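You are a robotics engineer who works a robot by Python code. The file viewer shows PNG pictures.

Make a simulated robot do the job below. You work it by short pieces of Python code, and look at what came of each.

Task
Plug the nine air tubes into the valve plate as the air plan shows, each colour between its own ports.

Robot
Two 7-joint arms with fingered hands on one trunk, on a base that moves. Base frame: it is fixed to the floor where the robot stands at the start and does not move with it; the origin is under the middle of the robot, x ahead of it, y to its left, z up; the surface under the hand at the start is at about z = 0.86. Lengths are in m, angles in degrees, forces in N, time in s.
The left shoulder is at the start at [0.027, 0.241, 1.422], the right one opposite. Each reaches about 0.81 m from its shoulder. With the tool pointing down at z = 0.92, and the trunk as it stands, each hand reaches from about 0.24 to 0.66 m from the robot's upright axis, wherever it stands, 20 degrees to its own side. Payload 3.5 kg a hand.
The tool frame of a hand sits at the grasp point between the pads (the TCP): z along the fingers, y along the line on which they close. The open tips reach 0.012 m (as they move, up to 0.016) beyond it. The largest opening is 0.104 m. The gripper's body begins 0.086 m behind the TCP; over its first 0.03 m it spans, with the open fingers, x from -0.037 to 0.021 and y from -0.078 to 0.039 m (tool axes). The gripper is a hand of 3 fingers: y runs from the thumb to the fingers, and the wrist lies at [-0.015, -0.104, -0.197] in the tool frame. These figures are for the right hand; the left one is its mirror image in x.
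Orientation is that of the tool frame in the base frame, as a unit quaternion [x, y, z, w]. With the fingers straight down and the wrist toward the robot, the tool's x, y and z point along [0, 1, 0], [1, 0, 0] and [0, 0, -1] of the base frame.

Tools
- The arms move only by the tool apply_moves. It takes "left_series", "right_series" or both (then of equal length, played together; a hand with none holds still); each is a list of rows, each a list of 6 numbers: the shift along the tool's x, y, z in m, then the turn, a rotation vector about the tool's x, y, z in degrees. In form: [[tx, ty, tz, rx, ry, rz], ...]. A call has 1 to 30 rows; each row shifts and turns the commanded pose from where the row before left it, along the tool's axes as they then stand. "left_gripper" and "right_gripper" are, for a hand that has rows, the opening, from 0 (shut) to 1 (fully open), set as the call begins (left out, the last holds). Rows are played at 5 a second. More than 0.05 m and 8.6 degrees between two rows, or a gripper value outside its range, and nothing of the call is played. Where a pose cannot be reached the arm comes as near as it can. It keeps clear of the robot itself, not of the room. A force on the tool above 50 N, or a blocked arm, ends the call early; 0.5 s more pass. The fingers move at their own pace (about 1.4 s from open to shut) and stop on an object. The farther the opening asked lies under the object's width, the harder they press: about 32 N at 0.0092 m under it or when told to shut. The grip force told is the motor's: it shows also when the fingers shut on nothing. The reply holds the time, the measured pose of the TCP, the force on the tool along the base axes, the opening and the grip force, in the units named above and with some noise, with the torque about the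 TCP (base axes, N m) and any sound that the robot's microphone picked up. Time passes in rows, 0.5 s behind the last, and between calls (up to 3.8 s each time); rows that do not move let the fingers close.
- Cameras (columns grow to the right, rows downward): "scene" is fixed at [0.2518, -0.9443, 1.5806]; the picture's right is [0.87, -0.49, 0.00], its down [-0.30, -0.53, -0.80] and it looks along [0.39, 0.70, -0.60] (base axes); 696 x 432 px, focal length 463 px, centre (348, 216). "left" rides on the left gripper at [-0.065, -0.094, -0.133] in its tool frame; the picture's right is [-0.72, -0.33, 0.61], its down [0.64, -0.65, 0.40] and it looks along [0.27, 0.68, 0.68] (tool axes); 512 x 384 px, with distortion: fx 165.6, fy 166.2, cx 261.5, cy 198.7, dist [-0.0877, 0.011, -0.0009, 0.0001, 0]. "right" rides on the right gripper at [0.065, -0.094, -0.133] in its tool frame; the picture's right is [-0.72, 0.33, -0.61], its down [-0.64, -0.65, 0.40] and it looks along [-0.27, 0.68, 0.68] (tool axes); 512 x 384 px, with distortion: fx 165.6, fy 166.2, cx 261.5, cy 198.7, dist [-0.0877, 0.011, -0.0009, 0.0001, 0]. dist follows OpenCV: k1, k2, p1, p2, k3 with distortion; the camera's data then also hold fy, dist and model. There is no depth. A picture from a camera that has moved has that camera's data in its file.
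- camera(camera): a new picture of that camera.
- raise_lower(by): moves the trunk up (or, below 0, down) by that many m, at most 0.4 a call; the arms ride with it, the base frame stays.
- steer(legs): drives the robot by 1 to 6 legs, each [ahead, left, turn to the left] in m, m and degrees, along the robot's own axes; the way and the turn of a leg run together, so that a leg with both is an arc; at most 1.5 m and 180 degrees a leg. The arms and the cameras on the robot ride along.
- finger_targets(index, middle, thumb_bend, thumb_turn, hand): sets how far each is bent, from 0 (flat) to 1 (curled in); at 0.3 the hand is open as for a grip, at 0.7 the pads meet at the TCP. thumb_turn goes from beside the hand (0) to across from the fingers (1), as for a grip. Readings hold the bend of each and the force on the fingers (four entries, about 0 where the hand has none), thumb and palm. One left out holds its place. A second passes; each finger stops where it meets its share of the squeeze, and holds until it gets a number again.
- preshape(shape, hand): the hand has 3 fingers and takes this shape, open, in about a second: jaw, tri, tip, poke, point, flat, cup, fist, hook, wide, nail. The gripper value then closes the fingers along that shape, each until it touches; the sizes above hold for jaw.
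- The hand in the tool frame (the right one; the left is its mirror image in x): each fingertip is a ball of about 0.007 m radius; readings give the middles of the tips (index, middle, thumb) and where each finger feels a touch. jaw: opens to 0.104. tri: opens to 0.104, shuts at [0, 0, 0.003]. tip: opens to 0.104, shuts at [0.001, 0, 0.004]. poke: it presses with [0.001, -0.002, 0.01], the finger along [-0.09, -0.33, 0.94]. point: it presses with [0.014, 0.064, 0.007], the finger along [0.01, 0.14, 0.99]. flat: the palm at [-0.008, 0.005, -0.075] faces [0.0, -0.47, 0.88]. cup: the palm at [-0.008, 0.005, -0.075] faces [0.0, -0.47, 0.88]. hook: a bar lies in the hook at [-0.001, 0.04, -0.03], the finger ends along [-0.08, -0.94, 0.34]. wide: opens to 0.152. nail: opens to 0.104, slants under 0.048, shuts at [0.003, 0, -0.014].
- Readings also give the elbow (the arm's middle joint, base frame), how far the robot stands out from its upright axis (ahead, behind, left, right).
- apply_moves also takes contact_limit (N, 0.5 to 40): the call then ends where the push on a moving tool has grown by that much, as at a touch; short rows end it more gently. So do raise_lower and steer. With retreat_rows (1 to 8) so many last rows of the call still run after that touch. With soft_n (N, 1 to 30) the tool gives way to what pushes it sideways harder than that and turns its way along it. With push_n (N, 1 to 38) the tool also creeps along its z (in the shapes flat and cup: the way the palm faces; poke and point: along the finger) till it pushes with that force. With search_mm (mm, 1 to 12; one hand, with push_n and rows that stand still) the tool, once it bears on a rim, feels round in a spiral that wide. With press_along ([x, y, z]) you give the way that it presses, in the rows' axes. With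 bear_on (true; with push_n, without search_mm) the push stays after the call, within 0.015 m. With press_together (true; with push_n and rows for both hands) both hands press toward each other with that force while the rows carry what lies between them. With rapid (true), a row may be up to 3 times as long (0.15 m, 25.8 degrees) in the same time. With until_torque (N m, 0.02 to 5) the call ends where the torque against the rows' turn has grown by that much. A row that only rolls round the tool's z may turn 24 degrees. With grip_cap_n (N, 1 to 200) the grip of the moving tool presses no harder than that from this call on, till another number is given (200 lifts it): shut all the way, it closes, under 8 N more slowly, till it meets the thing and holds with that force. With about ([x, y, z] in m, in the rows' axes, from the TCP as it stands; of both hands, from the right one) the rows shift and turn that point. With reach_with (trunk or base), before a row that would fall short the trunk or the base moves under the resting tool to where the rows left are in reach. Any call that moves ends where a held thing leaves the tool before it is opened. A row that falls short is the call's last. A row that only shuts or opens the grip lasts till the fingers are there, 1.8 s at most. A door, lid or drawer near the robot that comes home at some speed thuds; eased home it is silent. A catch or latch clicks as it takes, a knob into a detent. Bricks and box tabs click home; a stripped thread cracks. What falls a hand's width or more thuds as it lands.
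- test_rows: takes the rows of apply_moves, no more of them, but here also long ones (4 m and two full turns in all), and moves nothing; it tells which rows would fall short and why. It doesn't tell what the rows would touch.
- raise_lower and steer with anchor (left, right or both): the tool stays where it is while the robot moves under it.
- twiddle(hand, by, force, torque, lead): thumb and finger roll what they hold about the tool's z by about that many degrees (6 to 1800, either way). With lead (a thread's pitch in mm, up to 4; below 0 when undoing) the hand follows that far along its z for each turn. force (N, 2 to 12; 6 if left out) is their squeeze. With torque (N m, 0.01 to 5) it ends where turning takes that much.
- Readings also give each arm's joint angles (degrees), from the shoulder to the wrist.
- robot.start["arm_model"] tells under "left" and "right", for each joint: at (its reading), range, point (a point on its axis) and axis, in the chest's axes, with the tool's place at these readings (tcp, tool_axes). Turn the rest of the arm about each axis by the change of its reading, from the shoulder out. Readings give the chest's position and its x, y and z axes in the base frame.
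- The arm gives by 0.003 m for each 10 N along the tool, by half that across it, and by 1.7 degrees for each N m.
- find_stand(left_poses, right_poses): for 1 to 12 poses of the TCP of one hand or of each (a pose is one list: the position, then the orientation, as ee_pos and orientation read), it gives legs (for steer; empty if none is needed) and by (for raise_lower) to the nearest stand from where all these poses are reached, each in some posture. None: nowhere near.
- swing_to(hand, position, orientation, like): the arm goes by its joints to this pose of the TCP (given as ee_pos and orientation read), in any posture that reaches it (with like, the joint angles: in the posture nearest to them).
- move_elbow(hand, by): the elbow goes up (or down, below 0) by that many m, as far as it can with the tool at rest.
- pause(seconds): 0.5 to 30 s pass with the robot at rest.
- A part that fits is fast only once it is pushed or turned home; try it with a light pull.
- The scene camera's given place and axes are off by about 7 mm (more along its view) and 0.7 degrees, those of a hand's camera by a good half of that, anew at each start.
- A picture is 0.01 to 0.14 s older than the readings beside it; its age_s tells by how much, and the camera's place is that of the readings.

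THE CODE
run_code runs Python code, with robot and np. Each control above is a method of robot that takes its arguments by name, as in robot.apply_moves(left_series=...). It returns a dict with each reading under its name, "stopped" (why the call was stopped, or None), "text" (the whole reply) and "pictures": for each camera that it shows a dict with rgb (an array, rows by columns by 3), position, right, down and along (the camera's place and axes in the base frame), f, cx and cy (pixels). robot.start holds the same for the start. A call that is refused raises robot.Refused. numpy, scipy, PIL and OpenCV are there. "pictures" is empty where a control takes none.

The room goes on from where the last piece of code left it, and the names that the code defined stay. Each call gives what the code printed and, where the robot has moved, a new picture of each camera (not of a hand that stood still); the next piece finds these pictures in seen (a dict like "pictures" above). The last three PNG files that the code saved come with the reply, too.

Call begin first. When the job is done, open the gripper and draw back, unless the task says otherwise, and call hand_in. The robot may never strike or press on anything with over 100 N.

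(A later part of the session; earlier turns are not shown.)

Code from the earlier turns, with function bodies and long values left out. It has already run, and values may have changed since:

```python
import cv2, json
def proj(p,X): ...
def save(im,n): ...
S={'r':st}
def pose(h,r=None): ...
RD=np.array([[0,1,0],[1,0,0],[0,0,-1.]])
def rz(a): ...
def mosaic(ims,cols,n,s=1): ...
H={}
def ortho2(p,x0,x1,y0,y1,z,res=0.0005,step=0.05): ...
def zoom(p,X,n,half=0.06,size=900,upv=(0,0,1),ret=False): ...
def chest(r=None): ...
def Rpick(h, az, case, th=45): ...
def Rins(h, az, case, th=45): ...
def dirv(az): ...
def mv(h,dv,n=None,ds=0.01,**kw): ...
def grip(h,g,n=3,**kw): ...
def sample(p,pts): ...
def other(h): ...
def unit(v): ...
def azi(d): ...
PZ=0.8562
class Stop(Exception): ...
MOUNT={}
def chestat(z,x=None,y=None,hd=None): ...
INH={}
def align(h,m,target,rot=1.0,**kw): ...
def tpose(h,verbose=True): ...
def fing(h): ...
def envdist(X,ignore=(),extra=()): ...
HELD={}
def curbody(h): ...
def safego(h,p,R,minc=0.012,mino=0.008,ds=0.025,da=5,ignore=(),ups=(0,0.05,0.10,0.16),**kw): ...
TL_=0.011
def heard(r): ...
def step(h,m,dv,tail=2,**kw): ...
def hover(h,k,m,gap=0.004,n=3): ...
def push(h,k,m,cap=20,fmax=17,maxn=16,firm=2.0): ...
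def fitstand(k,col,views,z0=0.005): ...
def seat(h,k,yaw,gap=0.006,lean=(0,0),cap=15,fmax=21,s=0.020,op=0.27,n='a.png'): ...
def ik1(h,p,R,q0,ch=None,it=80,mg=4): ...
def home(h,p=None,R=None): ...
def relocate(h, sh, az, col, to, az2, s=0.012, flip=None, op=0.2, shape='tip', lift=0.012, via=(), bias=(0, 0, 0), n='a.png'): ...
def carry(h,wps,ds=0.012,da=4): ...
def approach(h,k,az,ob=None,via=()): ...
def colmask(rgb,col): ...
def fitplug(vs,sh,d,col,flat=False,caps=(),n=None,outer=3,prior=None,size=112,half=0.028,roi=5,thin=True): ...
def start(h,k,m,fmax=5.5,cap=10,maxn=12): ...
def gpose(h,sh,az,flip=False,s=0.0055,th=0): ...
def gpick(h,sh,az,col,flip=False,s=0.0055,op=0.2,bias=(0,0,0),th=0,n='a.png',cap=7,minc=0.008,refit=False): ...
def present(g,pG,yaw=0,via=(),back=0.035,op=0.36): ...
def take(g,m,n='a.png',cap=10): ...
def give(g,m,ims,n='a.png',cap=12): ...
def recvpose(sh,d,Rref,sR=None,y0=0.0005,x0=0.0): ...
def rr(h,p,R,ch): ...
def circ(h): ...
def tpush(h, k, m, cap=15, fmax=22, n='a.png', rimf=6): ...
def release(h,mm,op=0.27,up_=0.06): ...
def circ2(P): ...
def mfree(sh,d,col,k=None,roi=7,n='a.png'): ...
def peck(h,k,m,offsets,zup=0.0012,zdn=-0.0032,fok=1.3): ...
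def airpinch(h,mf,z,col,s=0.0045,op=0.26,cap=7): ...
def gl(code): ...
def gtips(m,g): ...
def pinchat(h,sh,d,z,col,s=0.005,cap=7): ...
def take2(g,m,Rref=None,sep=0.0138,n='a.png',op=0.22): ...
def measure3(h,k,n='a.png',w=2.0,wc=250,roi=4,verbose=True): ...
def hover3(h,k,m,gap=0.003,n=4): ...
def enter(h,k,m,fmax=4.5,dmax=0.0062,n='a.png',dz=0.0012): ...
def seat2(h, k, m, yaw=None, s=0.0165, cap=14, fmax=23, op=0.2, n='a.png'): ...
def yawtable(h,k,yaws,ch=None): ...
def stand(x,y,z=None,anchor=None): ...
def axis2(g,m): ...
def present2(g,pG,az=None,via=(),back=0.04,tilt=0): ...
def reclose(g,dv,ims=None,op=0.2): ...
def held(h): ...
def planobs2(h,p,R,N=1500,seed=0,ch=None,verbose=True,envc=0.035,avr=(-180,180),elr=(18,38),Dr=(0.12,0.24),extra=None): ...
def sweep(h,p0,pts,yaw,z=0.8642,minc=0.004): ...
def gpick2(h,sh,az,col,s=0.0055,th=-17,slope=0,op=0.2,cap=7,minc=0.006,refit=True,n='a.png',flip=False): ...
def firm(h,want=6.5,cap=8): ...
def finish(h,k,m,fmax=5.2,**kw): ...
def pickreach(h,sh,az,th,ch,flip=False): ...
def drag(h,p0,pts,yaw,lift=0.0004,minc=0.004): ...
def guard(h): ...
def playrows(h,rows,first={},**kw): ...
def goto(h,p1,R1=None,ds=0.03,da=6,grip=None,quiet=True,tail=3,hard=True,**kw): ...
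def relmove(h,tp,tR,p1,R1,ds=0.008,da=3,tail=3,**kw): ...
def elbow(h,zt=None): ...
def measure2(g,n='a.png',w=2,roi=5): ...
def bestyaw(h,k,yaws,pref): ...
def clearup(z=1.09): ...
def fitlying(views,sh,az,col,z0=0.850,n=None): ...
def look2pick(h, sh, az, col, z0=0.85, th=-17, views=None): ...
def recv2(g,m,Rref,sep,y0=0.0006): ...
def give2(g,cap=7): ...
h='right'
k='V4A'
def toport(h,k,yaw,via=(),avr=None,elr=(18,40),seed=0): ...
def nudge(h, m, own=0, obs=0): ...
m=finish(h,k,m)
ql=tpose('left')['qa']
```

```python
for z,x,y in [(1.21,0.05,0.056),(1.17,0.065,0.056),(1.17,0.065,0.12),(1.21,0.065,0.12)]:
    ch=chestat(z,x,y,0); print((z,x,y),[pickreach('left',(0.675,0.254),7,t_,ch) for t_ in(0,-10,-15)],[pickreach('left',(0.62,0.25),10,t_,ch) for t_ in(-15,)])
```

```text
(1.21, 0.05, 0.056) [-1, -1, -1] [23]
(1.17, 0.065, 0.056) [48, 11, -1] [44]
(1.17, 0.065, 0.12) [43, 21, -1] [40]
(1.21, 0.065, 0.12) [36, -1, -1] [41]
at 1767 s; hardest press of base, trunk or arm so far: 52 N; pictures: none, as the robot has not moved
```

```python
def putdown(h,to,az2,via=(),th2=None,lift=0.014,op=0.24):
    # plug held by gpick2: lay it down with the shoulder at 'to', pointing az2
    s0,d0=INH[h]; R2=Rpick(h,az2,HELD[h]['case'],HELD[h]['th']); z=to[2] if len(to)>2 else PZ
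    p2=np.r_[to[:2],z]-R2@s0
    carry(h,list(via)+[(p2+[0,0,lift],R2)])
    m=tpose(h,False); relmove(h,m['tp'],m['tR'],p2+[0,0,0.0025],R2,ds=0.004,tail=1)
    grip(h,op,4,grip_cap_n=200); HELD.pop(h,None); mv(h,[0,0,0.045])
gpick2('left',[0.675,0.254,PZ],7,'g',th=14,s=0.010)
putdown('left',[0.59,0.275],35)
gpick2('left',[0.59,0.275,PZ],35,'g',th=-17); firm('left')
```

```text
refit [0.6749 0.2528 0.8562] 9.0 rms 0.09 pnp 0
clear (94.2, 'f', 'plate')
touch True [-1.5 -1.2  0.4] [3.4, 0.0, 0.1, 0.0, 2.8, 0.0] [-1.5, -0.6, 6.2]
tips=[[-0.0008, 0.0094, 0.0053], [0.0078, -0.0031, -0.054], [-0.0006, -0.0114, 0.0028]] ff=[3.9, 0.1, 0.0, 0.1, 3.7, 0.0] g=2.6 w=0.0073 F=[-0.5, -0.7, 0.4]
contact offset mm (index,thumb) [-0.3  2.2] plug offset ~1.9 gap 20.8 Tn [5.1 5. ] Cn [5.3 2.9] Ty [ 4.7 -7.1] [3.9, 0.0, 0.0, 0.1, 3.6, 0.0]
carried [3.2, 0.0, 0.1, 0.0, 3.0, 0.0] [0.2, 0.2, 0.1]
refit [0.6171 0.2972 0.8562] 43.4 rms 0.58 pnp 5
Traceback (most recent call last):
  File "code190", line 10, in <module>
    gpick2('left',[0.59,0.275,PZ],35,'g',th=-17); firm('left')
    ~~~~~~^^^^^^^^^^^^^^^^^^^^^^^^^^^^^^^^^^^^^^
  File "code162", line 13, in gpick2
    if rms>0.25 or np.linalg.norm(s2-sh)>0.02: mosaic(ims,1,n); raise Stop('bad fit')
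                                                                ^^^^^^^^^^^^^^^^^^^^^
Stop: bad fit
at 1795 s; hardest press of base, trunk or arm so far: 52 N; pictures: scene, left, a.png
```

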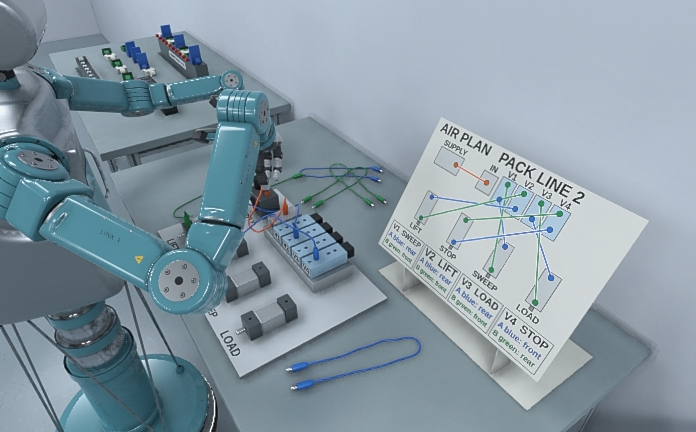

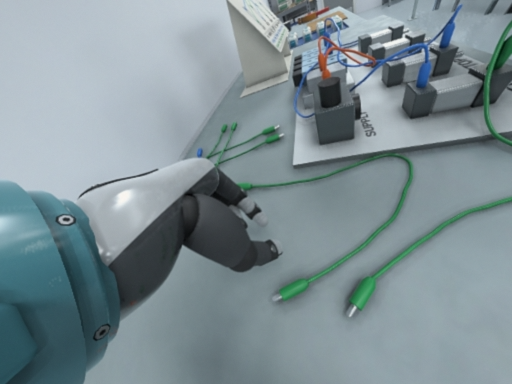

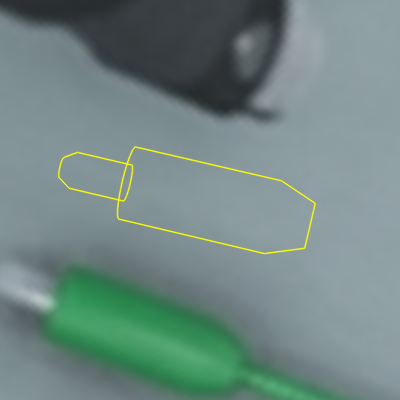

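```python
def findplugs(q,cen,col,R_=0.07,z=None):
    z=z or PZ; res=0.001; x0,x1,y0,y1=cen[0]-R_,cen[0]+R_,cen[1]-R_,cen[1]+R_
    xs=np.arange(x0,x1,res); ys=np.arange(y0,y1,res); XX,YY=np.meshgrid(xs,ys,indexing='ij')
    im,ok,uv=sample(q,np.stack([XX,YY,np.full_like(XX,z)],-1)); M=colmask(np.clip(im,0,255).astype(np.uint8),col)*ok
    bw=(M>0.5*np.percentile(M[M>0.2],80) if (M>0.2).sum()>30 else M>9).astype(np.uint8)
    big=cv2.morphologyEx(bw,cv2.MORPH_OPEN,cv2.getStructuringElement(cv2.MORPH_ELLIPSE,(9,9))); n_,lab=cv2.connectedComponents(big); out=[]
    for i in range(1,n_):
        P=np.c_[XX[lab==i],YY[lab==i]]
        if len(P)<150: continue
        c=P.mean(0); w,v=np.linalg.eigh(np.cov(P.T)); a=v[:,1]
        sc=[]
        for sg in(1,-1):
            e=c+sg*a*0.024; sc.append(bw[np.hypot(XX-e[0],YY-e[1])<0.008].sum())
        a=a if sc[0]<sc[1] else -a
        out.append((np.r_[c+a*0.0135,z],np.degrees(np.arctan2(a[1],a[0])),len(P)))
    return sorted(out,key=lambda o:np.linalg.norm(o[0][:2]-cen[:2]))
q=tpose('left',False)['qa']; fp=findplugs(q,np.array([0.59,0.285]),'g',0.09); print(fp)
s2,d2,rms,_=fitplug([q],fp[0][0],dirv(fp[0][1]),'g',flat=True,roi=7,n='b.png'); print(s2,azi(d2),rms)
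assert s2[0]>0.56 and rms<0.2
gpick2('left',s2,azi(d2),'g',th=-17,refit=False); firm('left')
```

```text
[(array([0.605 , 0.3156, 0.8562]), np.float64(35.07490126482125), 359), (array([0.5352, 0.3113, 0.8562]), np.float64(59.23896190674683), 340)]
[0.6056 0.3161 0.8562] 35.676645641936766 0.09190009969322159
touch True [-1.4  0.2 -0.3] [0.1, 0.1, 0.0, 0.0, 5.8, 0.0] [0.3, 0.4, 6.1]
tips=[[-0.0008, 0.0098, 0.0045], [0.0079, -0.0042, -0.0536], [-0.0005, -0.0126, 0.0028]] ff=[3.3, 0.0, 0.0, 0.0, 3.3, 0.1] g=3.4 w=0.004 F=[0.1, 0.4, 0.2]
contact offset mm (index,thumb) [1.3 1.9] plug offset ~3.3 gap 22.4 Tn [5.4 4.5] Cn [4.1 2.5] Ty [ 4.8 -7. ] [3.4, 0.0, 0.0, 0.1, 3.2, 0.0]
firm 11 tips=[[-0.0004, 0.0091, 0.0031], [0.0086, -0.0023, -0.0562], [-0.001, -0.0126, 0.0041]] ff=[5.5, 0.0, 0.0, 0.0, 5.9, 0.0] g=5.1 w=0.0043 F=[0.5, -1.0, -0.2]
at 1808 s; hardest press of base, trunk or arm so far: 52 N; pictures: scene, left, b.png, a.png
```

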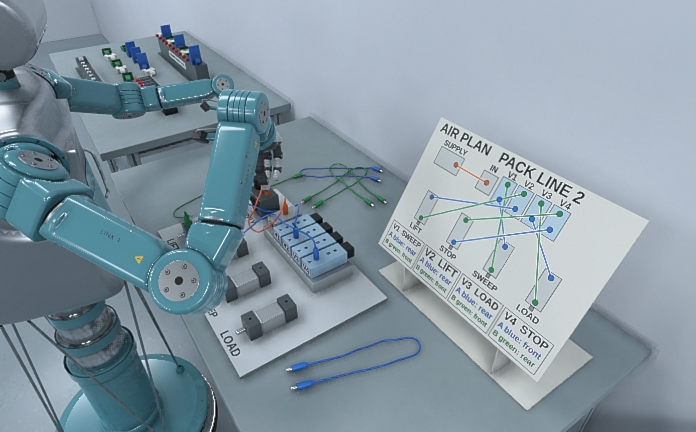

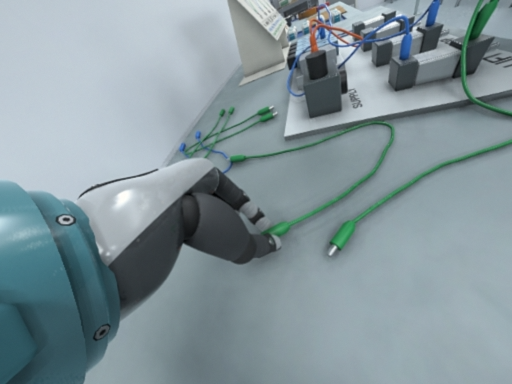

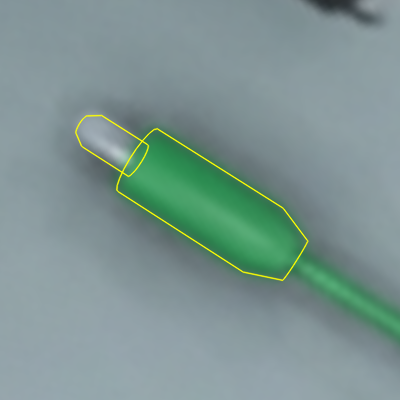

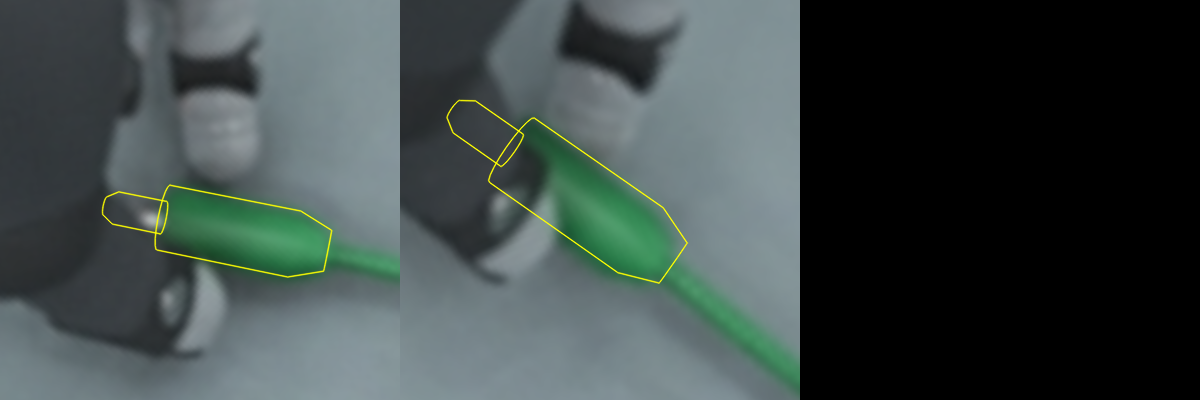

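```python
def autotake(g,m):
    h=other(g); m,ims=take2(g,m,m['Rref'])
    for i in range(2):
        r=S['r']; ff=r[h+'_finger forces']; c=circ2(r[h+'_fingertips']); F=np.linalg.norm(r[h+'_mean force'])
        if min(ff[0],ff[1],ff[4])>0.7 and abs(c[0])<2.0 and abs(c[1]-0.5)<3.2 and 11.0<c[2]<13.0 and F<2.6: print('grip ok',c,round(F,1)); return True
        if i==1 or abs(c[0])>5 or abs(c[1])>6 or not held(g): raise Stop('uneven')
        reclose(g,[c[0]*1e-3,(c[1]-0.5)*0.7e-3,-0.002*(F>2.6)])
pl,Rl=pose('left')
carry('left',[([0.56,0.24,0.95],Rpick('left',55,2,0))])
stand(-0.03,0.03,1.26,anchor='both')
m=present2('left',[0.48,-0.02,1.05],via=[([0.51,0.10,1.04],Rins('left',-103,2,45))])
autotake('left',m)
```

```text
carried [5.2, 0.0, 0.0, 0.1, 5.5, 0.1] [-0.4, -0.8, -0.4]
trunk None
steer None [-0.0253, 0.0328, 0.0]
[0.0032, 0.0307, 1.2594] [0.56, 0.2408, 0.951] [0.5046, -0.1791, 1.0907]
carried [5.9, 0.0, 0.1, 0.0, 5.8, 0.1] [0.1, 0.0, 0.4]
pnp 0 6 rms 0.20 giver frame [ 7.9 -2.1  3. ] [ 0.887  0.031 -0.461] off 2.7 | in receiver [ 3.2 -5.6 47.4] [-0.03   0.193  0.981]
tips=[[-0.0004, 0.0091, 0.0031], [0.008, -0.0021, -0.058], [-0.0003, -0.0131, 0.0031]] ff=[5.4, 0.0, 0.1, 0.1, 5.4, 0.1] g=5.4 w=0.0043 F=[1.4, 0.0, -1.5]
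pnp 0 4 rms 0.15 giver frame [ 7.8 -2.7  2.2] [ 0.874  0.027 -0.484] off 2.0 | in receiver [ 1.5  1.1 35.2] [-0.027  0.025  0.999]
at [-0.3 -0.   0.3] ff [0.0, 0.0, 0.1, 0.1, 0.0, 0.0] [5.7, 0.0, 0.0, 0.1, 5.8, 0.0]
recv tips=[[0.0092, 0.0093, 0.0046], [-0.0084, 0.009, 0.004], [-0.0008, -0.0122, 0.0047]] ff=[3.4, 3.8, 0.1, 0.0, 2.9, 0.0] g=3.5 w=0.0015 F=[0.1, 0.4, 1.6] [ 0.6  0.2 12.5]
giver tips=[[-0.0014, 0.0099, 0.0039], [0.0089, -0.0031, -0.057], [0.0002, -0.0126, 0.0035]] ff=[7.9, 0.1, 0.1, 0.0, 6.1, 0.0] g=4.8 w=0.004 F=[0.3, 0.1, -1.9]
grip ok [ 0.6  0.2 12.5] 1.2
at 1837 s; hardest press of base, trunk or arm so far: 52 N; pictures: scene, right, left, a.png
```

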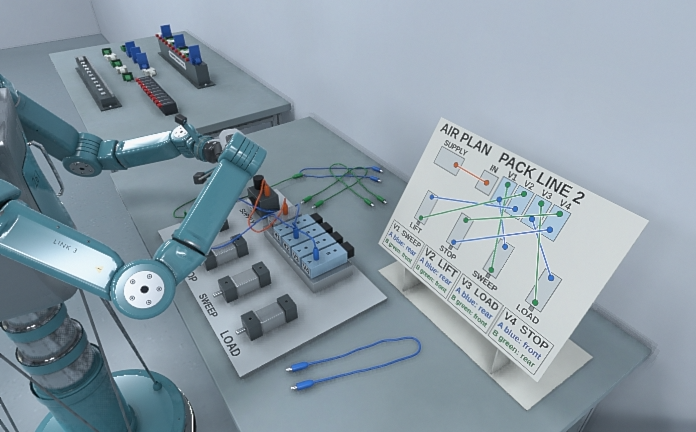

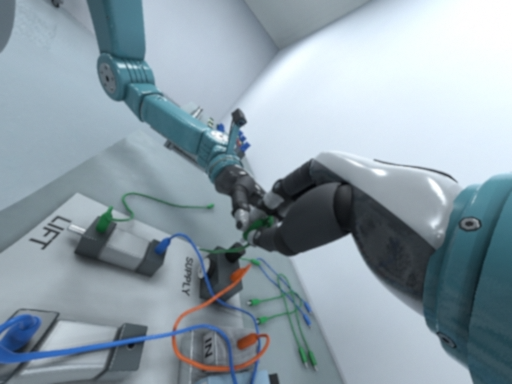

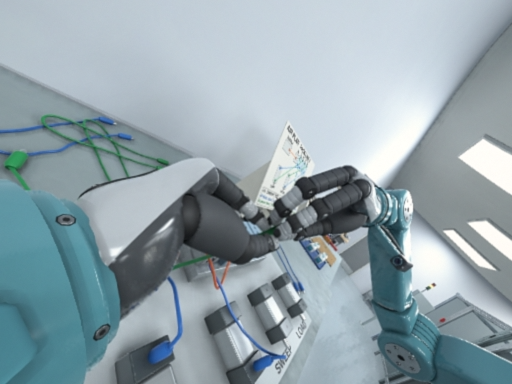

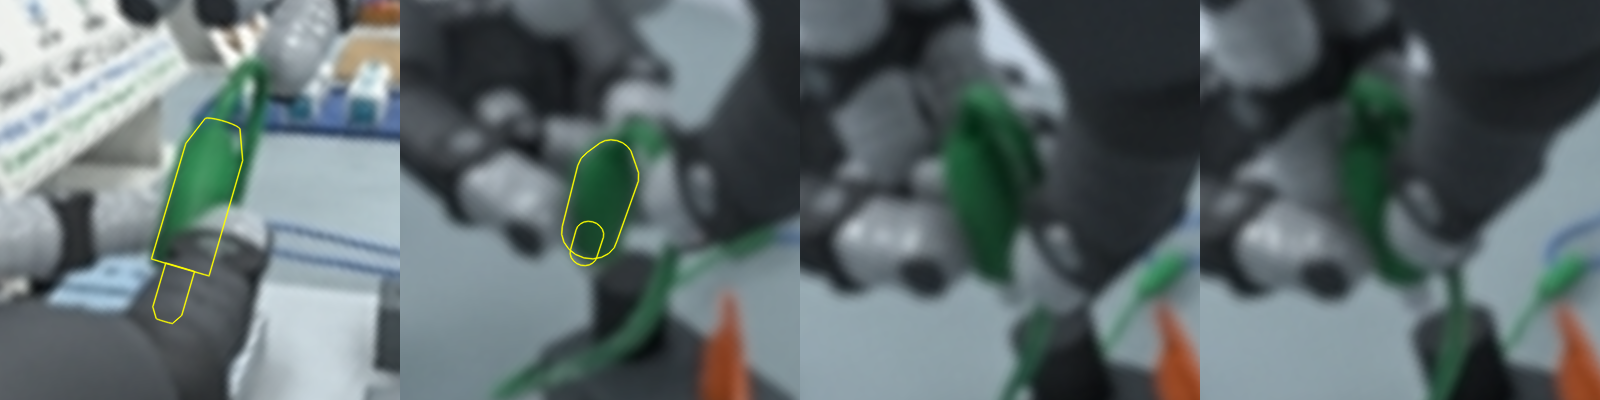

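```python
give2('left')
h='right';k='STr'
def tubes3d(views,cols,box,res=0.004,thr=0.45):
    # voxels that look like a tube of that colour in all views that see them
    xs,ys,zs=[np.arange(a,b,res) for a,b in box]; X=np.stack(np.meshgrid(xs,ys,zs,indexing='ij'),-1).reshape(-1,3); out={}
    X=X[envdist(X)[0]>0.0005]
    for col in cols:
        ok=np.ones(len(X),bool)
        for q in views:
            M=colmask(q['rgb'],col); M=cv2.dilate((M/np.percentile(M[M>0.25],80)>thr).astype(np.uint8),np.ones((2,2),np.uint8))
            uv=np.round(proj(q,X)).astype(int); ins=(uv[:,0]>=0)&(uv[:,0]<M.shape[1])&(uv[:,1]>=0)&(uv[:,1]<M.shape[0])&((X-q['position'])@q['along']>0.02)
            v=np.zeros(len(X),bool); v[ins]=M[uv[ins,1],uv[ins,0]]>0; ok&=v
        out[col]=X[ok]
    return out
def near(T,k,r=0.035):
    for col,X in T.items():
        e=X-H[k]; dd=np.linalg.norm(e[:,:2],axis=1); s=(dd<r)&(e[:,2]>-0.003)
        if s.any():
            e=e[s]; o=np.argsort(dd[s]); sel=[]
            for i in o:
                if all(np.linalg.norm(e[i]-x)>0.014 for x in sel): sel.append(e[i])
            print(k,col,np.round(np.array(sel[:8])*1e3).astype(int).tolist())
R=rz(50)@RD; carry(h,[(H[k]+[0.0,0.0,0.135],R)])
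safego('left',[0.46,0.10,1.07],Rins('left',-95,2,45))
qa=tpose('right',False)['qa']; qb=tpose('left',False)['qa']
T=tubes3d([qa,qb],'bo',[(0.38,0.50),(-0.15,-0.03),(0.895,1.0)],0.003); near(T,k)
mosaic([zoom(q,H[k]+[0,0,0.03],None,0.09,500)['rgb'] for q in(qa,qb)],2,'a.png')
```

```text
recv tips=[[0.0097, 0.0095, 0.0041], [-0.0074, 0.0079, 0.0044], [-0.0009, -0.0094, 0.0047]] ff=[3.8, 3.1, 0.0, 0.0, 5.9, 0.0] g=4.5 w=0.0 F=[0.3, -0.6, -0.2] [ 1.8  1.5 11.2]
carried [3.6, 3.3, 0.0, 0.0, 5.6, 0.0] [-0.5, 0.9, -0.2]
STr b [[1, 2, 1], [-14, -1, 4]]
at 1849 s; hardest press of base, trunk or arm so far: 52 N; pictures: scene, right, left, a.png
```

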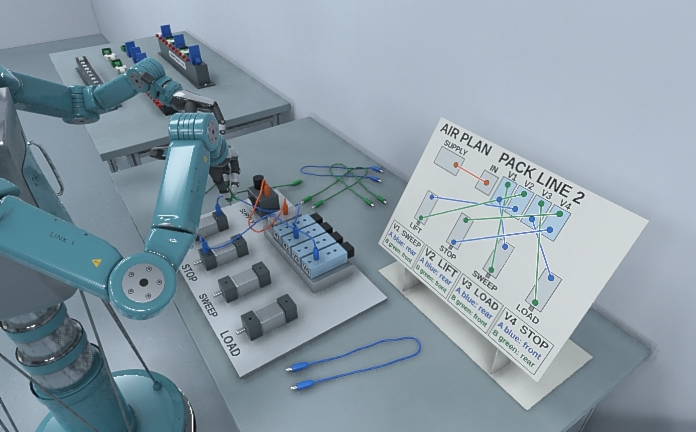

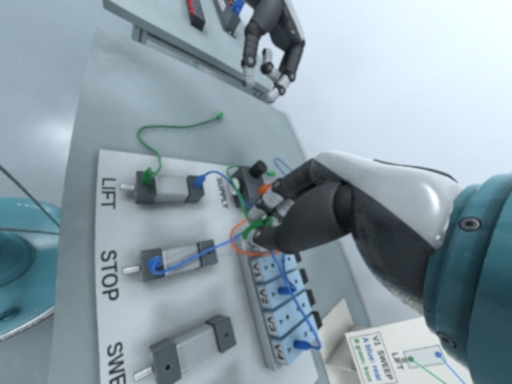

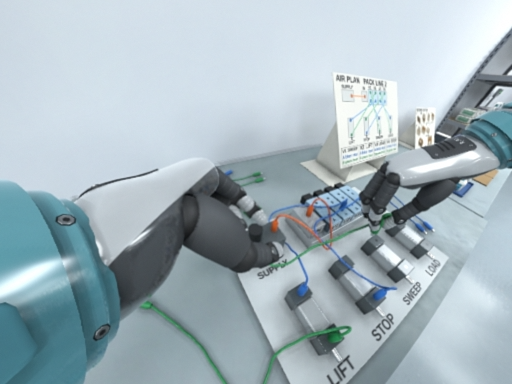

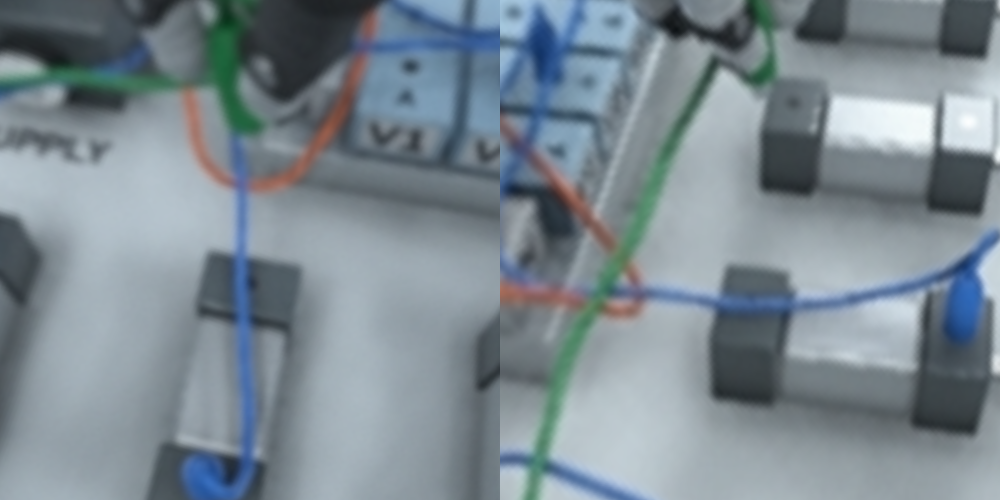

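```python
def toport0(h,k,yaw,off=(0,0),via=(),avr=None,elr=(18,40),seed=0,z=0.05):
    o=other(h); R=rz(yaw)@RD; p=H[k]+[off[0],off[1],z]-R@np.r_[INH[h][0][:2],0]
    avr=avr or ((-170,30) if o=='left' else (-30,170))
    ob=planobs2(h,H[k]+[0,0,0.045],R,avr=avr,elr=elr,N=1800,seed=seed)
    if ob is None: raise Stop('no observer')
    carry(h,list(via)+[(p+[0,0,0.035],R),(p,R)])
    safego(o,ob[0],ob[1])
    return measure3(h,k,roi=6,n='a.png')
def tipto(h,k,dv,m=None,ds=0.004):
    mm=tpose(h,False); s0,d0=INH[h]; tip=mm['tp']+mm['tR']@(s0+TL_*d0); e=H[k]+np.array(dv)*1e-3-tip
    r=relmove(h,mm['tp'],mm['tR'],mm['tp']+e,mm['tR'],ds=ds,tail=2); 
    if not held(h): raise Stop('lost')
    return r
print(yawtable(h,k,range(15,91,15))); yaw=bestyaw(h,k,range(15,91,15),45)
m=toport0(h,k,yaw,off=(0,-0.010))
align(h,m,H[k]+[0,-0.010,0.004],rot=0.9); m=measure3(h,k,n=None); ims=m['ims'][2:]
for dv in([0,-9,1.2],[0,10,1.0],[0,23,0.8],[0,31,-1.5],[0,30,9]): r=tipto(h,k,dv); print(dv,r[h+'_force'])
qa=tpose(h,False)['qa']; qb=tpose(other(h),False)['qa']
mosaic(ims+[zoom(q,H[k]+[0,0.01,0.005],None,0.05,360)['rgb'] for q in(qa,qb)],4,'a.png')
```

```text
[(15, 27, 8.3, 'cyl'), (30, 29, 8.3, 'cyl'), (45, 33, 8.3, 'cyl'), (60, 39, 8.3, 'cyl'), (75, 46, 8.3, 'cyl'), (90, 43, 8.3, 'cyl')]
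obs score 0.475 av -77 (own 10) el 33 D 0.229 nf 10 margin 45 [0.5419 0.0179 1.0019] [ 0.74  0.05 -0.67] 23
carried [3.8, 3.3, 0.1, 0.1, 5.6, 0.0] [-0.3, 0.4, 0.3]
pnp 14 7 d [-0.064 -0.229 -0.971] rms 0.151 inhand [ 0.9 -2.4 23. ] [-0.119 -0.208  0.971] circ [ 1.8  1.5 11.2] tip-hole [  0.2 -17.5  17.2]
pnp 13 9 d [-0.01  -0.055 -0.998] rms 0.159 inhand [ 0.5 -2.5 22.8] [-0.129 -0.234  0.964] circ [ 1.8  1.5 11.2] tip-hole [ -0.4 -11.2   4. ]
[0, -9, 1.2] [0.4, 1.1, -0.1]
[0, 10, 1.0] [1.1, 0.1, -0.8]
[0, 23, 0.8] [0.4, 0.3, 0.0]
[0, 31, -1.5] [0.7, -0.1, 0.1]
[0, 30, 9] [-0.1, 0.8, 0.0]
at 1867 s; hardest press of base, trunk or arm so far: 52 N; pictures: scene, right, left, a.png
```

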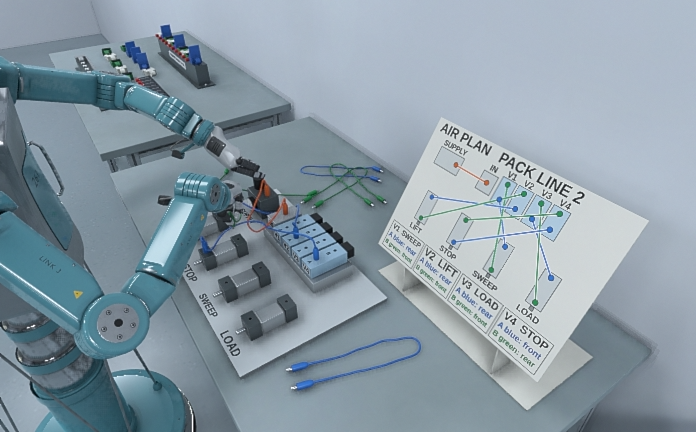

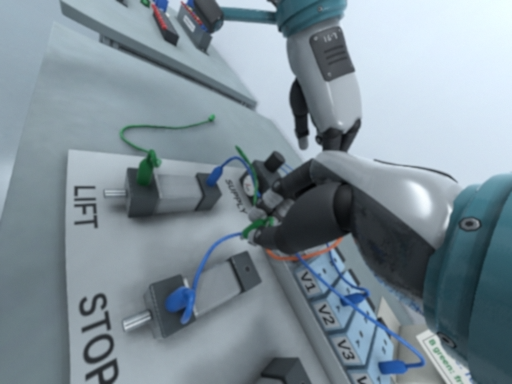

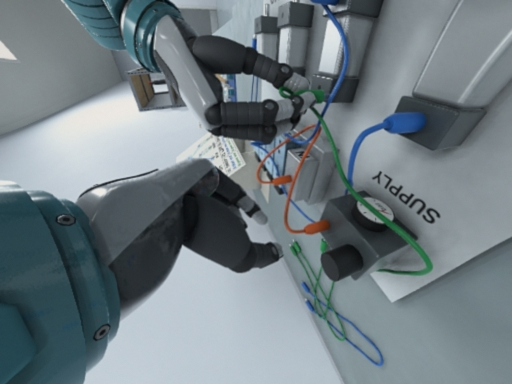

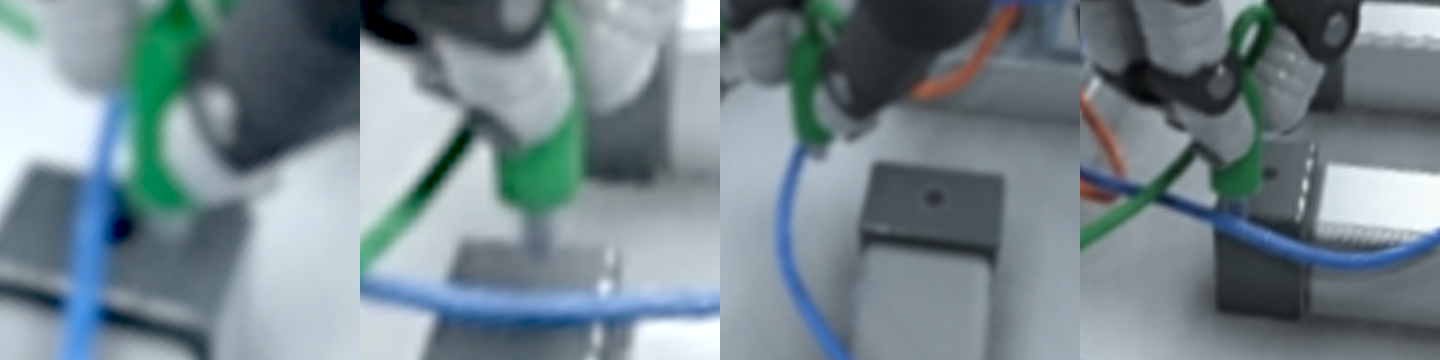

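```python
tipto(h,k,[0,0,9]); m=measure3(h,k,n=None); m=hover3(h,k,m); print(fing(h))
```

```text
pnp 14 8 d [ 0.033 -0.001 -0.999] rms 0.155 inhand [ 1.1 -1.4 22.9] [-0.122 -0.167  0.978] circ [ 1.6  1.4 11.1] tip-hole [0.2 2.3 9.6]
pnp 12 8 d [-0.012 -0.006 -1.   ] rms 0.156 inhand [ 0.9 -1.7 23.1] [-0.116 -0.187  0.975] circ [ 1.6  1.4 11.1] tip-hole [-0.1  0.   2.4]
tips=[[0.0098, 0.009, 0.0041], [-0.0074, 0.0079, 0.0044], [-0.0009, -0.0094, 0.0047]] ff=[4.5, 3.5, 0.0, 0.1, 5.2, 0.1] g=5.6 w=0.0001 F=[-0.7, 0.7, 0.1]
at 1870 s; hardest press of base, trunk or arm so far: 52 N; pictures: scene, right, a.png
```

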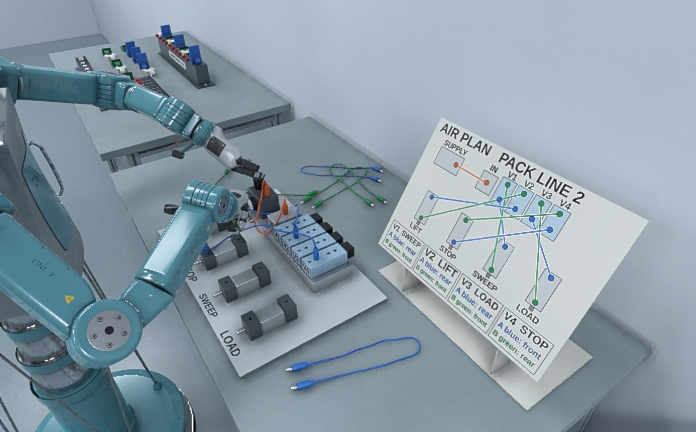

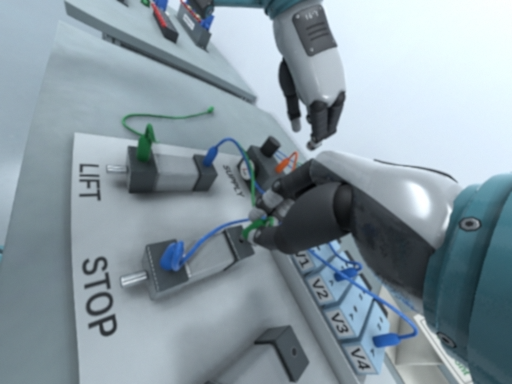

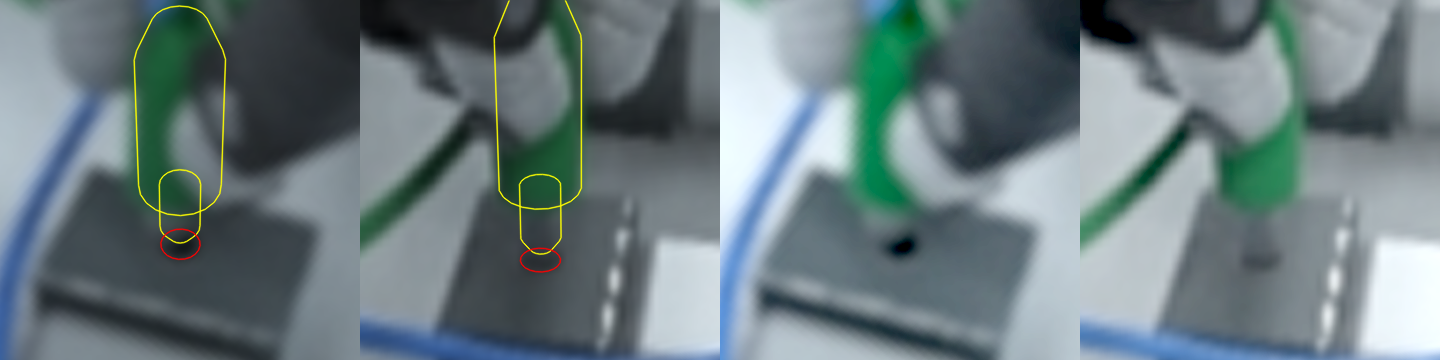

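```python
m=nudge(h,m,-1.1,0)
m=finish(h,k,m)
```

```text
tip-hole [-0.4  1.1  2.4]
[-0.8, 0.2, -0.0] F[0.2, -0.1, -0.1] | [0.1, -0.4, -1.0] F[0.2, -0.0, -0.2] | [0.6, 0.3, -1.7] F[-0.3, -0.6, 0.9] | [0.5, 0.2, -2.8] F[0.4, -0.6, 2.4] | [0.4, -0.2, -3.4] F[0.6, 0.2, 2.6] | [0.6, -0.1, -3.8] F[0.7, -0.0, 3.7] | [0.1, -0.3, -5.4] F[1.1, 0.1, 3.8] | [0.5, -0.2, -5.8] F[0.4, -0.3, 5.3] []
tips=[[0.01, 0.0104, 0.0053], [-0.008, 0.008, 0.0039], [-0.0014, -0.0083, 0.0029]] ff=[6.5, 6.0, 0.1, 0.0, 8.2, 0.0] g=7.2 w=0.0 F=[0.2, -0.6, 5.4] [ 1.9  2.5 11.3]
pnp 14 7 d [-0.046 -0.026 -0.999] rms 0.153 inhand [ 1.2 -1.5 22.9] [-0.105 -0.228  0.968] circ [ 1.9  2.5 11.3] tip-hole [ 0.3 -1.2 -5.5]
at [-0.3 -0.  -0. ] [0.1, 0.0, 0.0, 0.0, 0.0, 0.0]
tips=[[0.0092, 0.0051, 0.0048], [-0.008, 0.0092, 0.0037], [-0.0004, -0.012, 0.002]] ff=[4.3, 3.3, 0.0, 0.0, 4.5, 0.0] g=6.2 w=0.0043 F=[0.4, 1.1, -0.2] [-1.2 -0.3 11.7]
[-0.3, 0.4, 25.8] F[-0.4, 1.4, 0.3] c[-1.2, 0.8, 11.2] | [0.1, 0.5, 25.5] F[-1.7, 1.4, 3.2] c[-1.2, 0.8, 11.2] | [0.1, 0.6, 25.4] F[-1.2, 0.2, 4.8] c[-1.2, 0.8, 11.2] | [-0.0, 1.1, 25.0] F[-0.9, 0.2, 8.3] c[-1.2, 0.8, 11.2] | [0.1, 1.0, 24.4] F[-0.8, 0.2, 12.5] c[-1.2, 0.8, 11.2] | [0.2, 1.1, 24.2] F[-0.9, 0.5, 15.2] c[-1.2, 0.8, 11.2] | [-0.1, 0.8, 23.4] F[-2.0, 0.9, 16.9] c[-1.2, 0.8, 11.2] | [0.0, 0.8, 22.8] F[-3.3, 0.4, 18.3] c[-1.3, 0.3, 10.7] | [-0.1, 0.9, 22.2] F[-2.8, 0.2, 20.3] c[-1.3, 0.3, 10.7] | [-1.0, 0.7, 18.3] F[-2.1, 2.3, 16.8] c[-1.3, 0.3, 10.7]
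SNAP tips=[[0.0088, 0.0038, 0.0043], [-0.0087, 0.0081, 0.0042], [-0.0005, -0.0104, 0.0025]] ff=[11.3, 11.1, 0.0, 0.0, 14.8, 0.1] g=14.0 w=0.003 F=[-2.1, 2.3, 16.8]
shift None [0.4393, -0.0936, 0.9852] tips=[[0.0089, 0.0197, 0.0038], [-0.0092, 0.0198, 0.0041], [0.0001, -0.0204, 0.0033]] ff=[0.0, 0.1, 0.1, 0.0, 0.0, 0.0] g=0.0 w=0.0272 F=[0.0, 0.7, -0.9] []
at 1897 s; hardest press of base, trunk or arm so far: 52 N; pictures: scene, right, b.png, a.png
```

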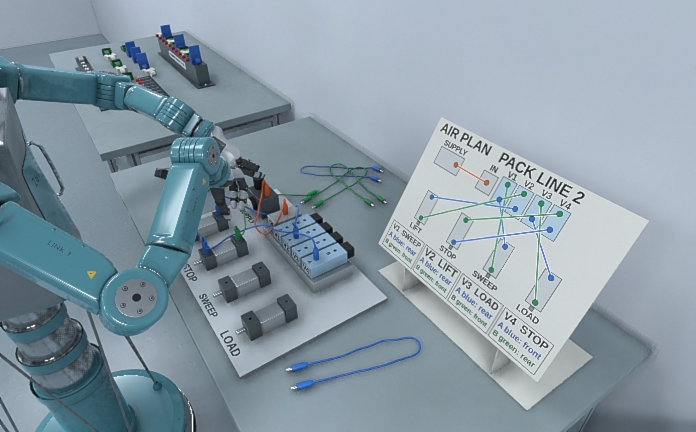

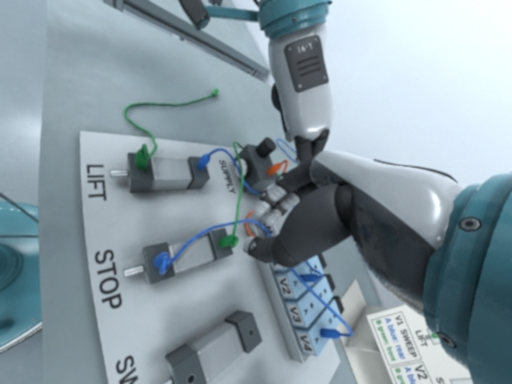

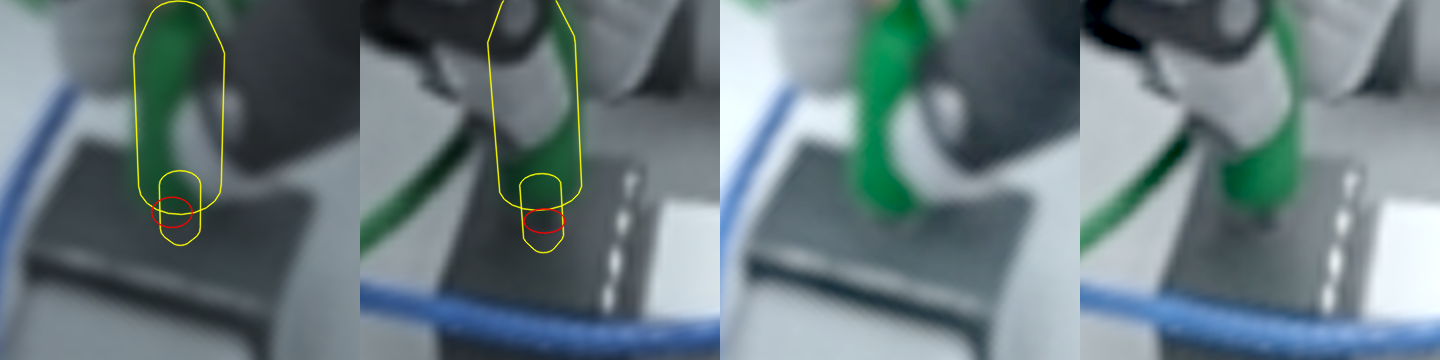

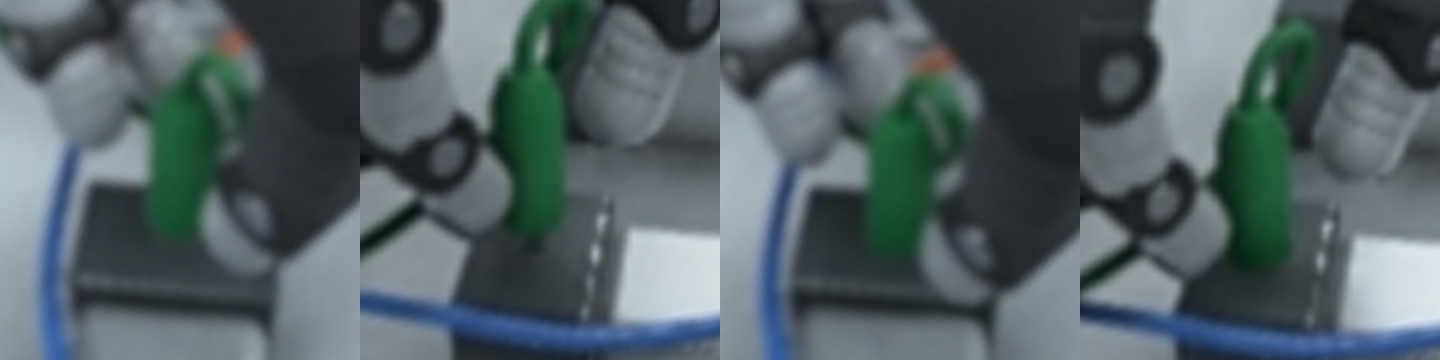

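```python
clearup(1.1)
safego('right',[0.44,-0.27,1.12],rz(50)@RD)
stand(0.05,0.03,1.22)
safego('left',[0.72,0.12,1.03],Rpick('left',40,2,25))
ql=tpose('left')['qa']
save(ortho2(ql,0.52,0.96,-0.15,0.27,0.856,0.0006),'a.png'); print(findplugs(ql,np.array([0.69,0.03]),'g',0.09))
```

```text
steer None [0.0476, 0.028, -0.0]
trunk None
[0.0872, 0.0299, 1.2208] [0.6151, 0.0151, 1.0607] [0.5124, -0.2703, 1.0811]
pnp: few 1
[(array([0.7037, 0.0517, 0.8562]), np.float64(32.23796975944993), 922), (array([ 0.6835, -0.0066,  0.8562]), np.float64(-161.97849672230612), 391)]
at 1907 s; hardest press of base, trunk or arm so far: 52 N; pictures: scene, right, left, a.png
```

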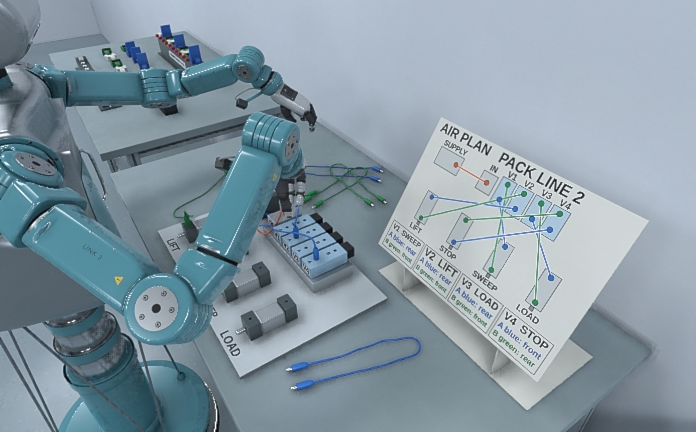

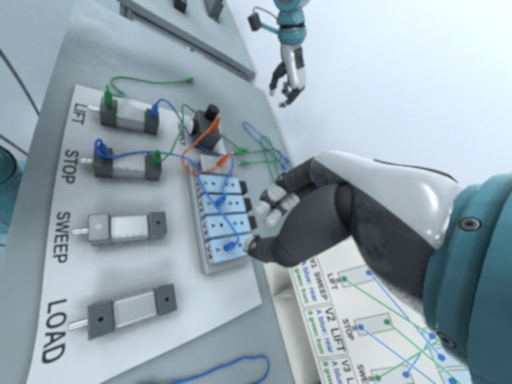

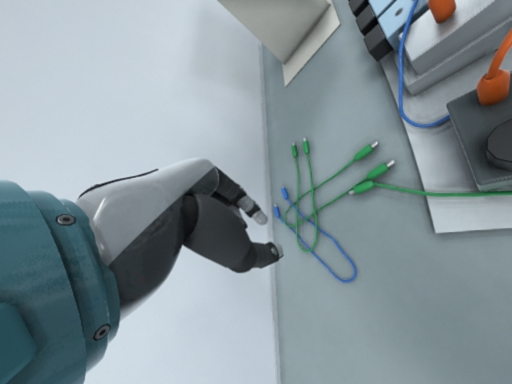

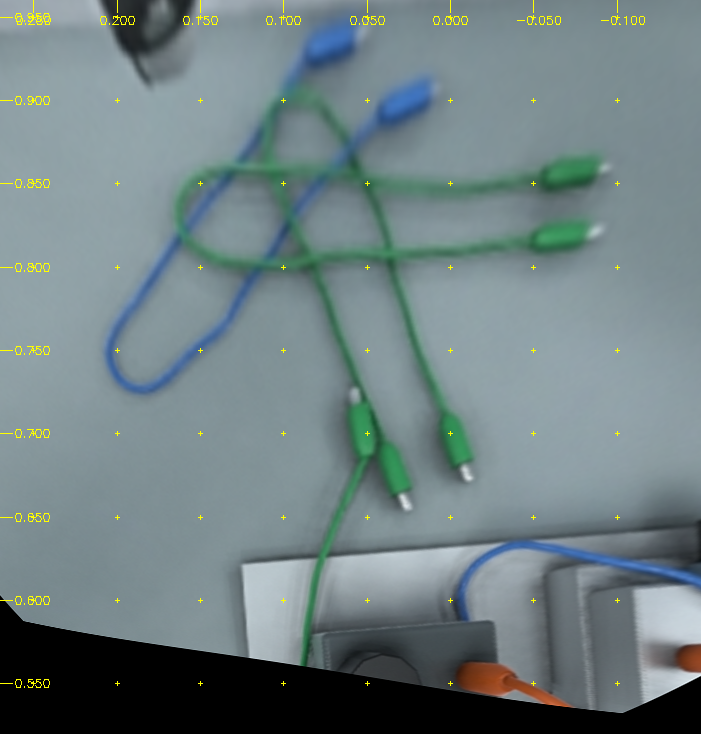

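```python
s2,d2,rms,_=fitplug([ql],np.array([0.718,0.055,PZ]),dirv(8),'g',flat=True,roi=4,n='b.png'); print(s2,azi(d2),rms)
print([pickreach('left',s2[:2],azi(d2),t_,chest()) for t_ in(0,10,20,30)])
gpick2('left',s2,azi(d2),'g',th=25,s=0.008,refit=False); firm('left')
pl,Rl=pose('left'); carry('left',[(pl+[-0.015,0.03,0.03],Rl)])
```

```text
[0.7148 0.0544 0.8562] 8.209563988300905 0.33101765894362056
[-1, -1, 21, 30]
touch True [-0.4 -2.2  2.2] [2.6, 0.0, 0.1, 0.0, 1.9, 0.0] [-0.6, 0.0, 3.6]
tips=[[-0.0003, 0.0076, 0.0041], [0.0096, -0.0029, -0.0544], [0.0012, -0.0155, 0.0047]] ff=[5.2, 0.0, 0.1, 0.0, 5.1, 0.0] g=3.9 w=0.0 F=[0.6, -0.1, 0.4]
contact offset mm (index,thumb) [1.6 1.3] plug offset ~2.9 gap 23.1 Tn [5.4 5.1] Cn [3.8 3.8] Ty [  1.9 -10. ] [5.3, 0.0, 0.0, 0.1, 5.1, 0.1]
firm 9.4 tips=[[-0.0003, 0.0076, 0.0041], [0.0093, -0.0023, -0.0546], [0.0012, -0.0155, 0.0047]] ff=[6.4, 0.0, 0.0, 0.0, 6.1, 0.0] g=4.5 w=0.0002 F=[-0.5, -0.4, 0.1]
carried [6.4, 0.0, 0.0, 0.0, 6.2, 0.1] [0.7, -0.2, 0.5]
at 1923 s; hardest press of base, trunk or arm so far: 52 N; pictures: scene, left, b.png, a.png
```

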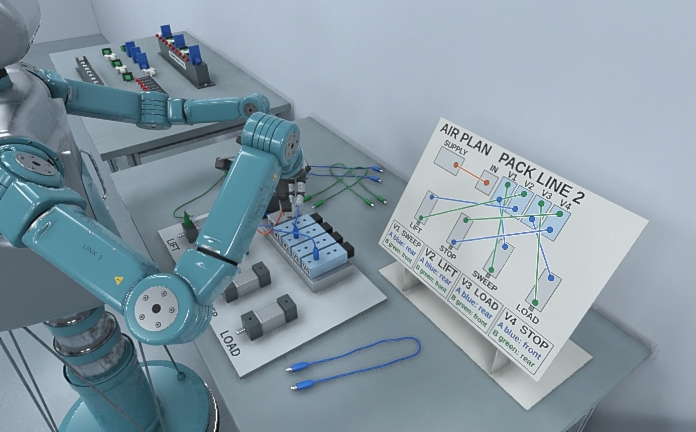

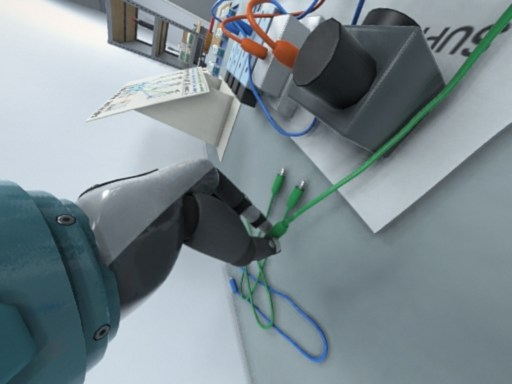

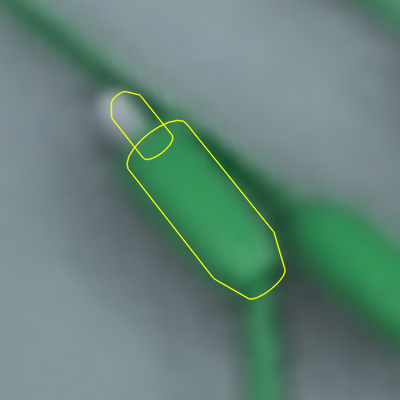

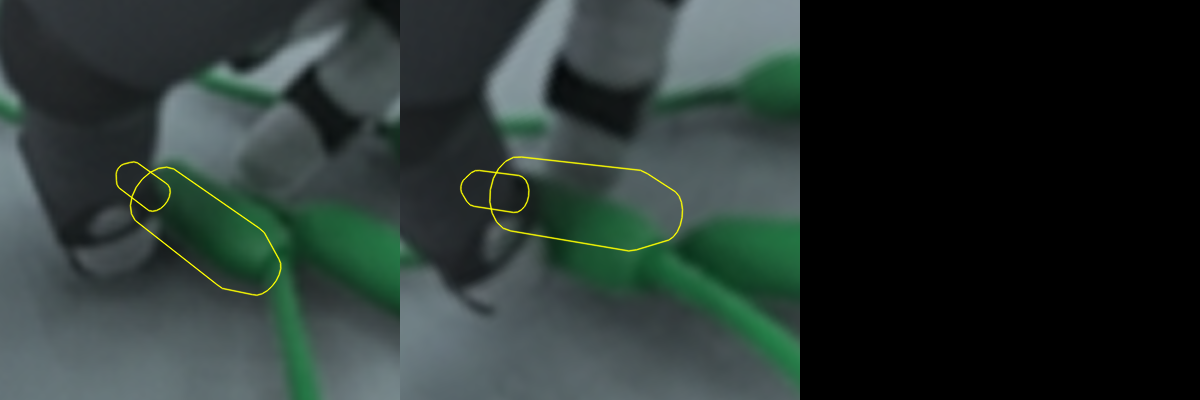

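```python
def repick(h,guess,col,az=None,th=-17,R_=0.06,z=None,view=None,s=0.0055):
    # look from near the guess, find the plug, fit it and pinch it
    guess=np.array(guess,float)
    if view is None:
        R=Rpick(h,az,2,-5); p=np.r_[guess[:2],(z or PZ)+0.07]+0.03*R[:,1]+0.03*np.sign(MOUNT[h][0][0])*-R[:,0]*np.array([1,1,0])
        safego(h,p,R); view=tpose(h,False)['qa']
    fp=findplugs(view,guess,col,R_,z); print([(np.round(f[0],3).tolist(),round(f[1]),f[2]) for f in fp])
    if not fp: raise Stop('none found')
    s2,d2,rms,_=fitplug([view],fp[0][0],dirv(fp[0][1]),col,flat=True,roi=7,n='b.png'); print(s2,round(azi(d2),1),round(rms,2))
    if rms>0.2 or np.linalg.norm(s2[:2]-guess[:2])>R_*0.8: raise Stop('bad fit')
    gpick2(h,s2,azi(d2),col,th=th,refit=False,s=s); firm(h)
pl,Rl=pose('left')
putdown('left',[0.605,0.195],55,via=[([0.66,0.17,0.91],Rpick('left',35,2,25))])
repick('left',[0.605,0.195],'g',55)
```

```text
carried [6.4, 0.0, 0.0, 0.0, 6.2, 0.0] [0.4, 0.7, -1.4]
[([0.604, 0.191, 0.856], 45, 351)]
[0.6045 0.1923 0.8562] 45.7 0.09
touch True [-0.6  1.3 -0.4] [0.9, 0.0, 0.0, 0.0, 3.1, 0.1] [-0.2, 1.0, 3.3]
tips=[[-0.001, 0.0098, 0.0054], [0.0092, -0.0033, -0.0543], [0.0005, -0.0131, 0.0024]] ff=[3.1, 0.0, 0.1, 0.0, 3.0, 0.0] g=3.2 w=0.0054 F=[0.1, 1.2, 0.5]
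contact offset mm (index,thumb) [0.7 2.5] plug offset ~3.1 gap 22.9 Tn [5.6 4.9] Cn [4.9 2.4] Ty [ 4.8 -7.6] [3.0, 0.0, 0.0, 0.0, 3.0, 0.0]
firm 12.6 tips=[[-0.0003, 0.009, 0.0054], [0.0084, -0.0033, -0.0575], [0.0005, -0.0131, 0.0024]] ff=[5.9, 0.0, 0.0, 0.1, 5.8, 0.1] g=5.6 w=0.005 F=[-0.1, -0.1, -0.5]
at 1949 s; hardest press of base, trunk or arm so far: 52 N; pictures: scene, left, b.png, a.png
```

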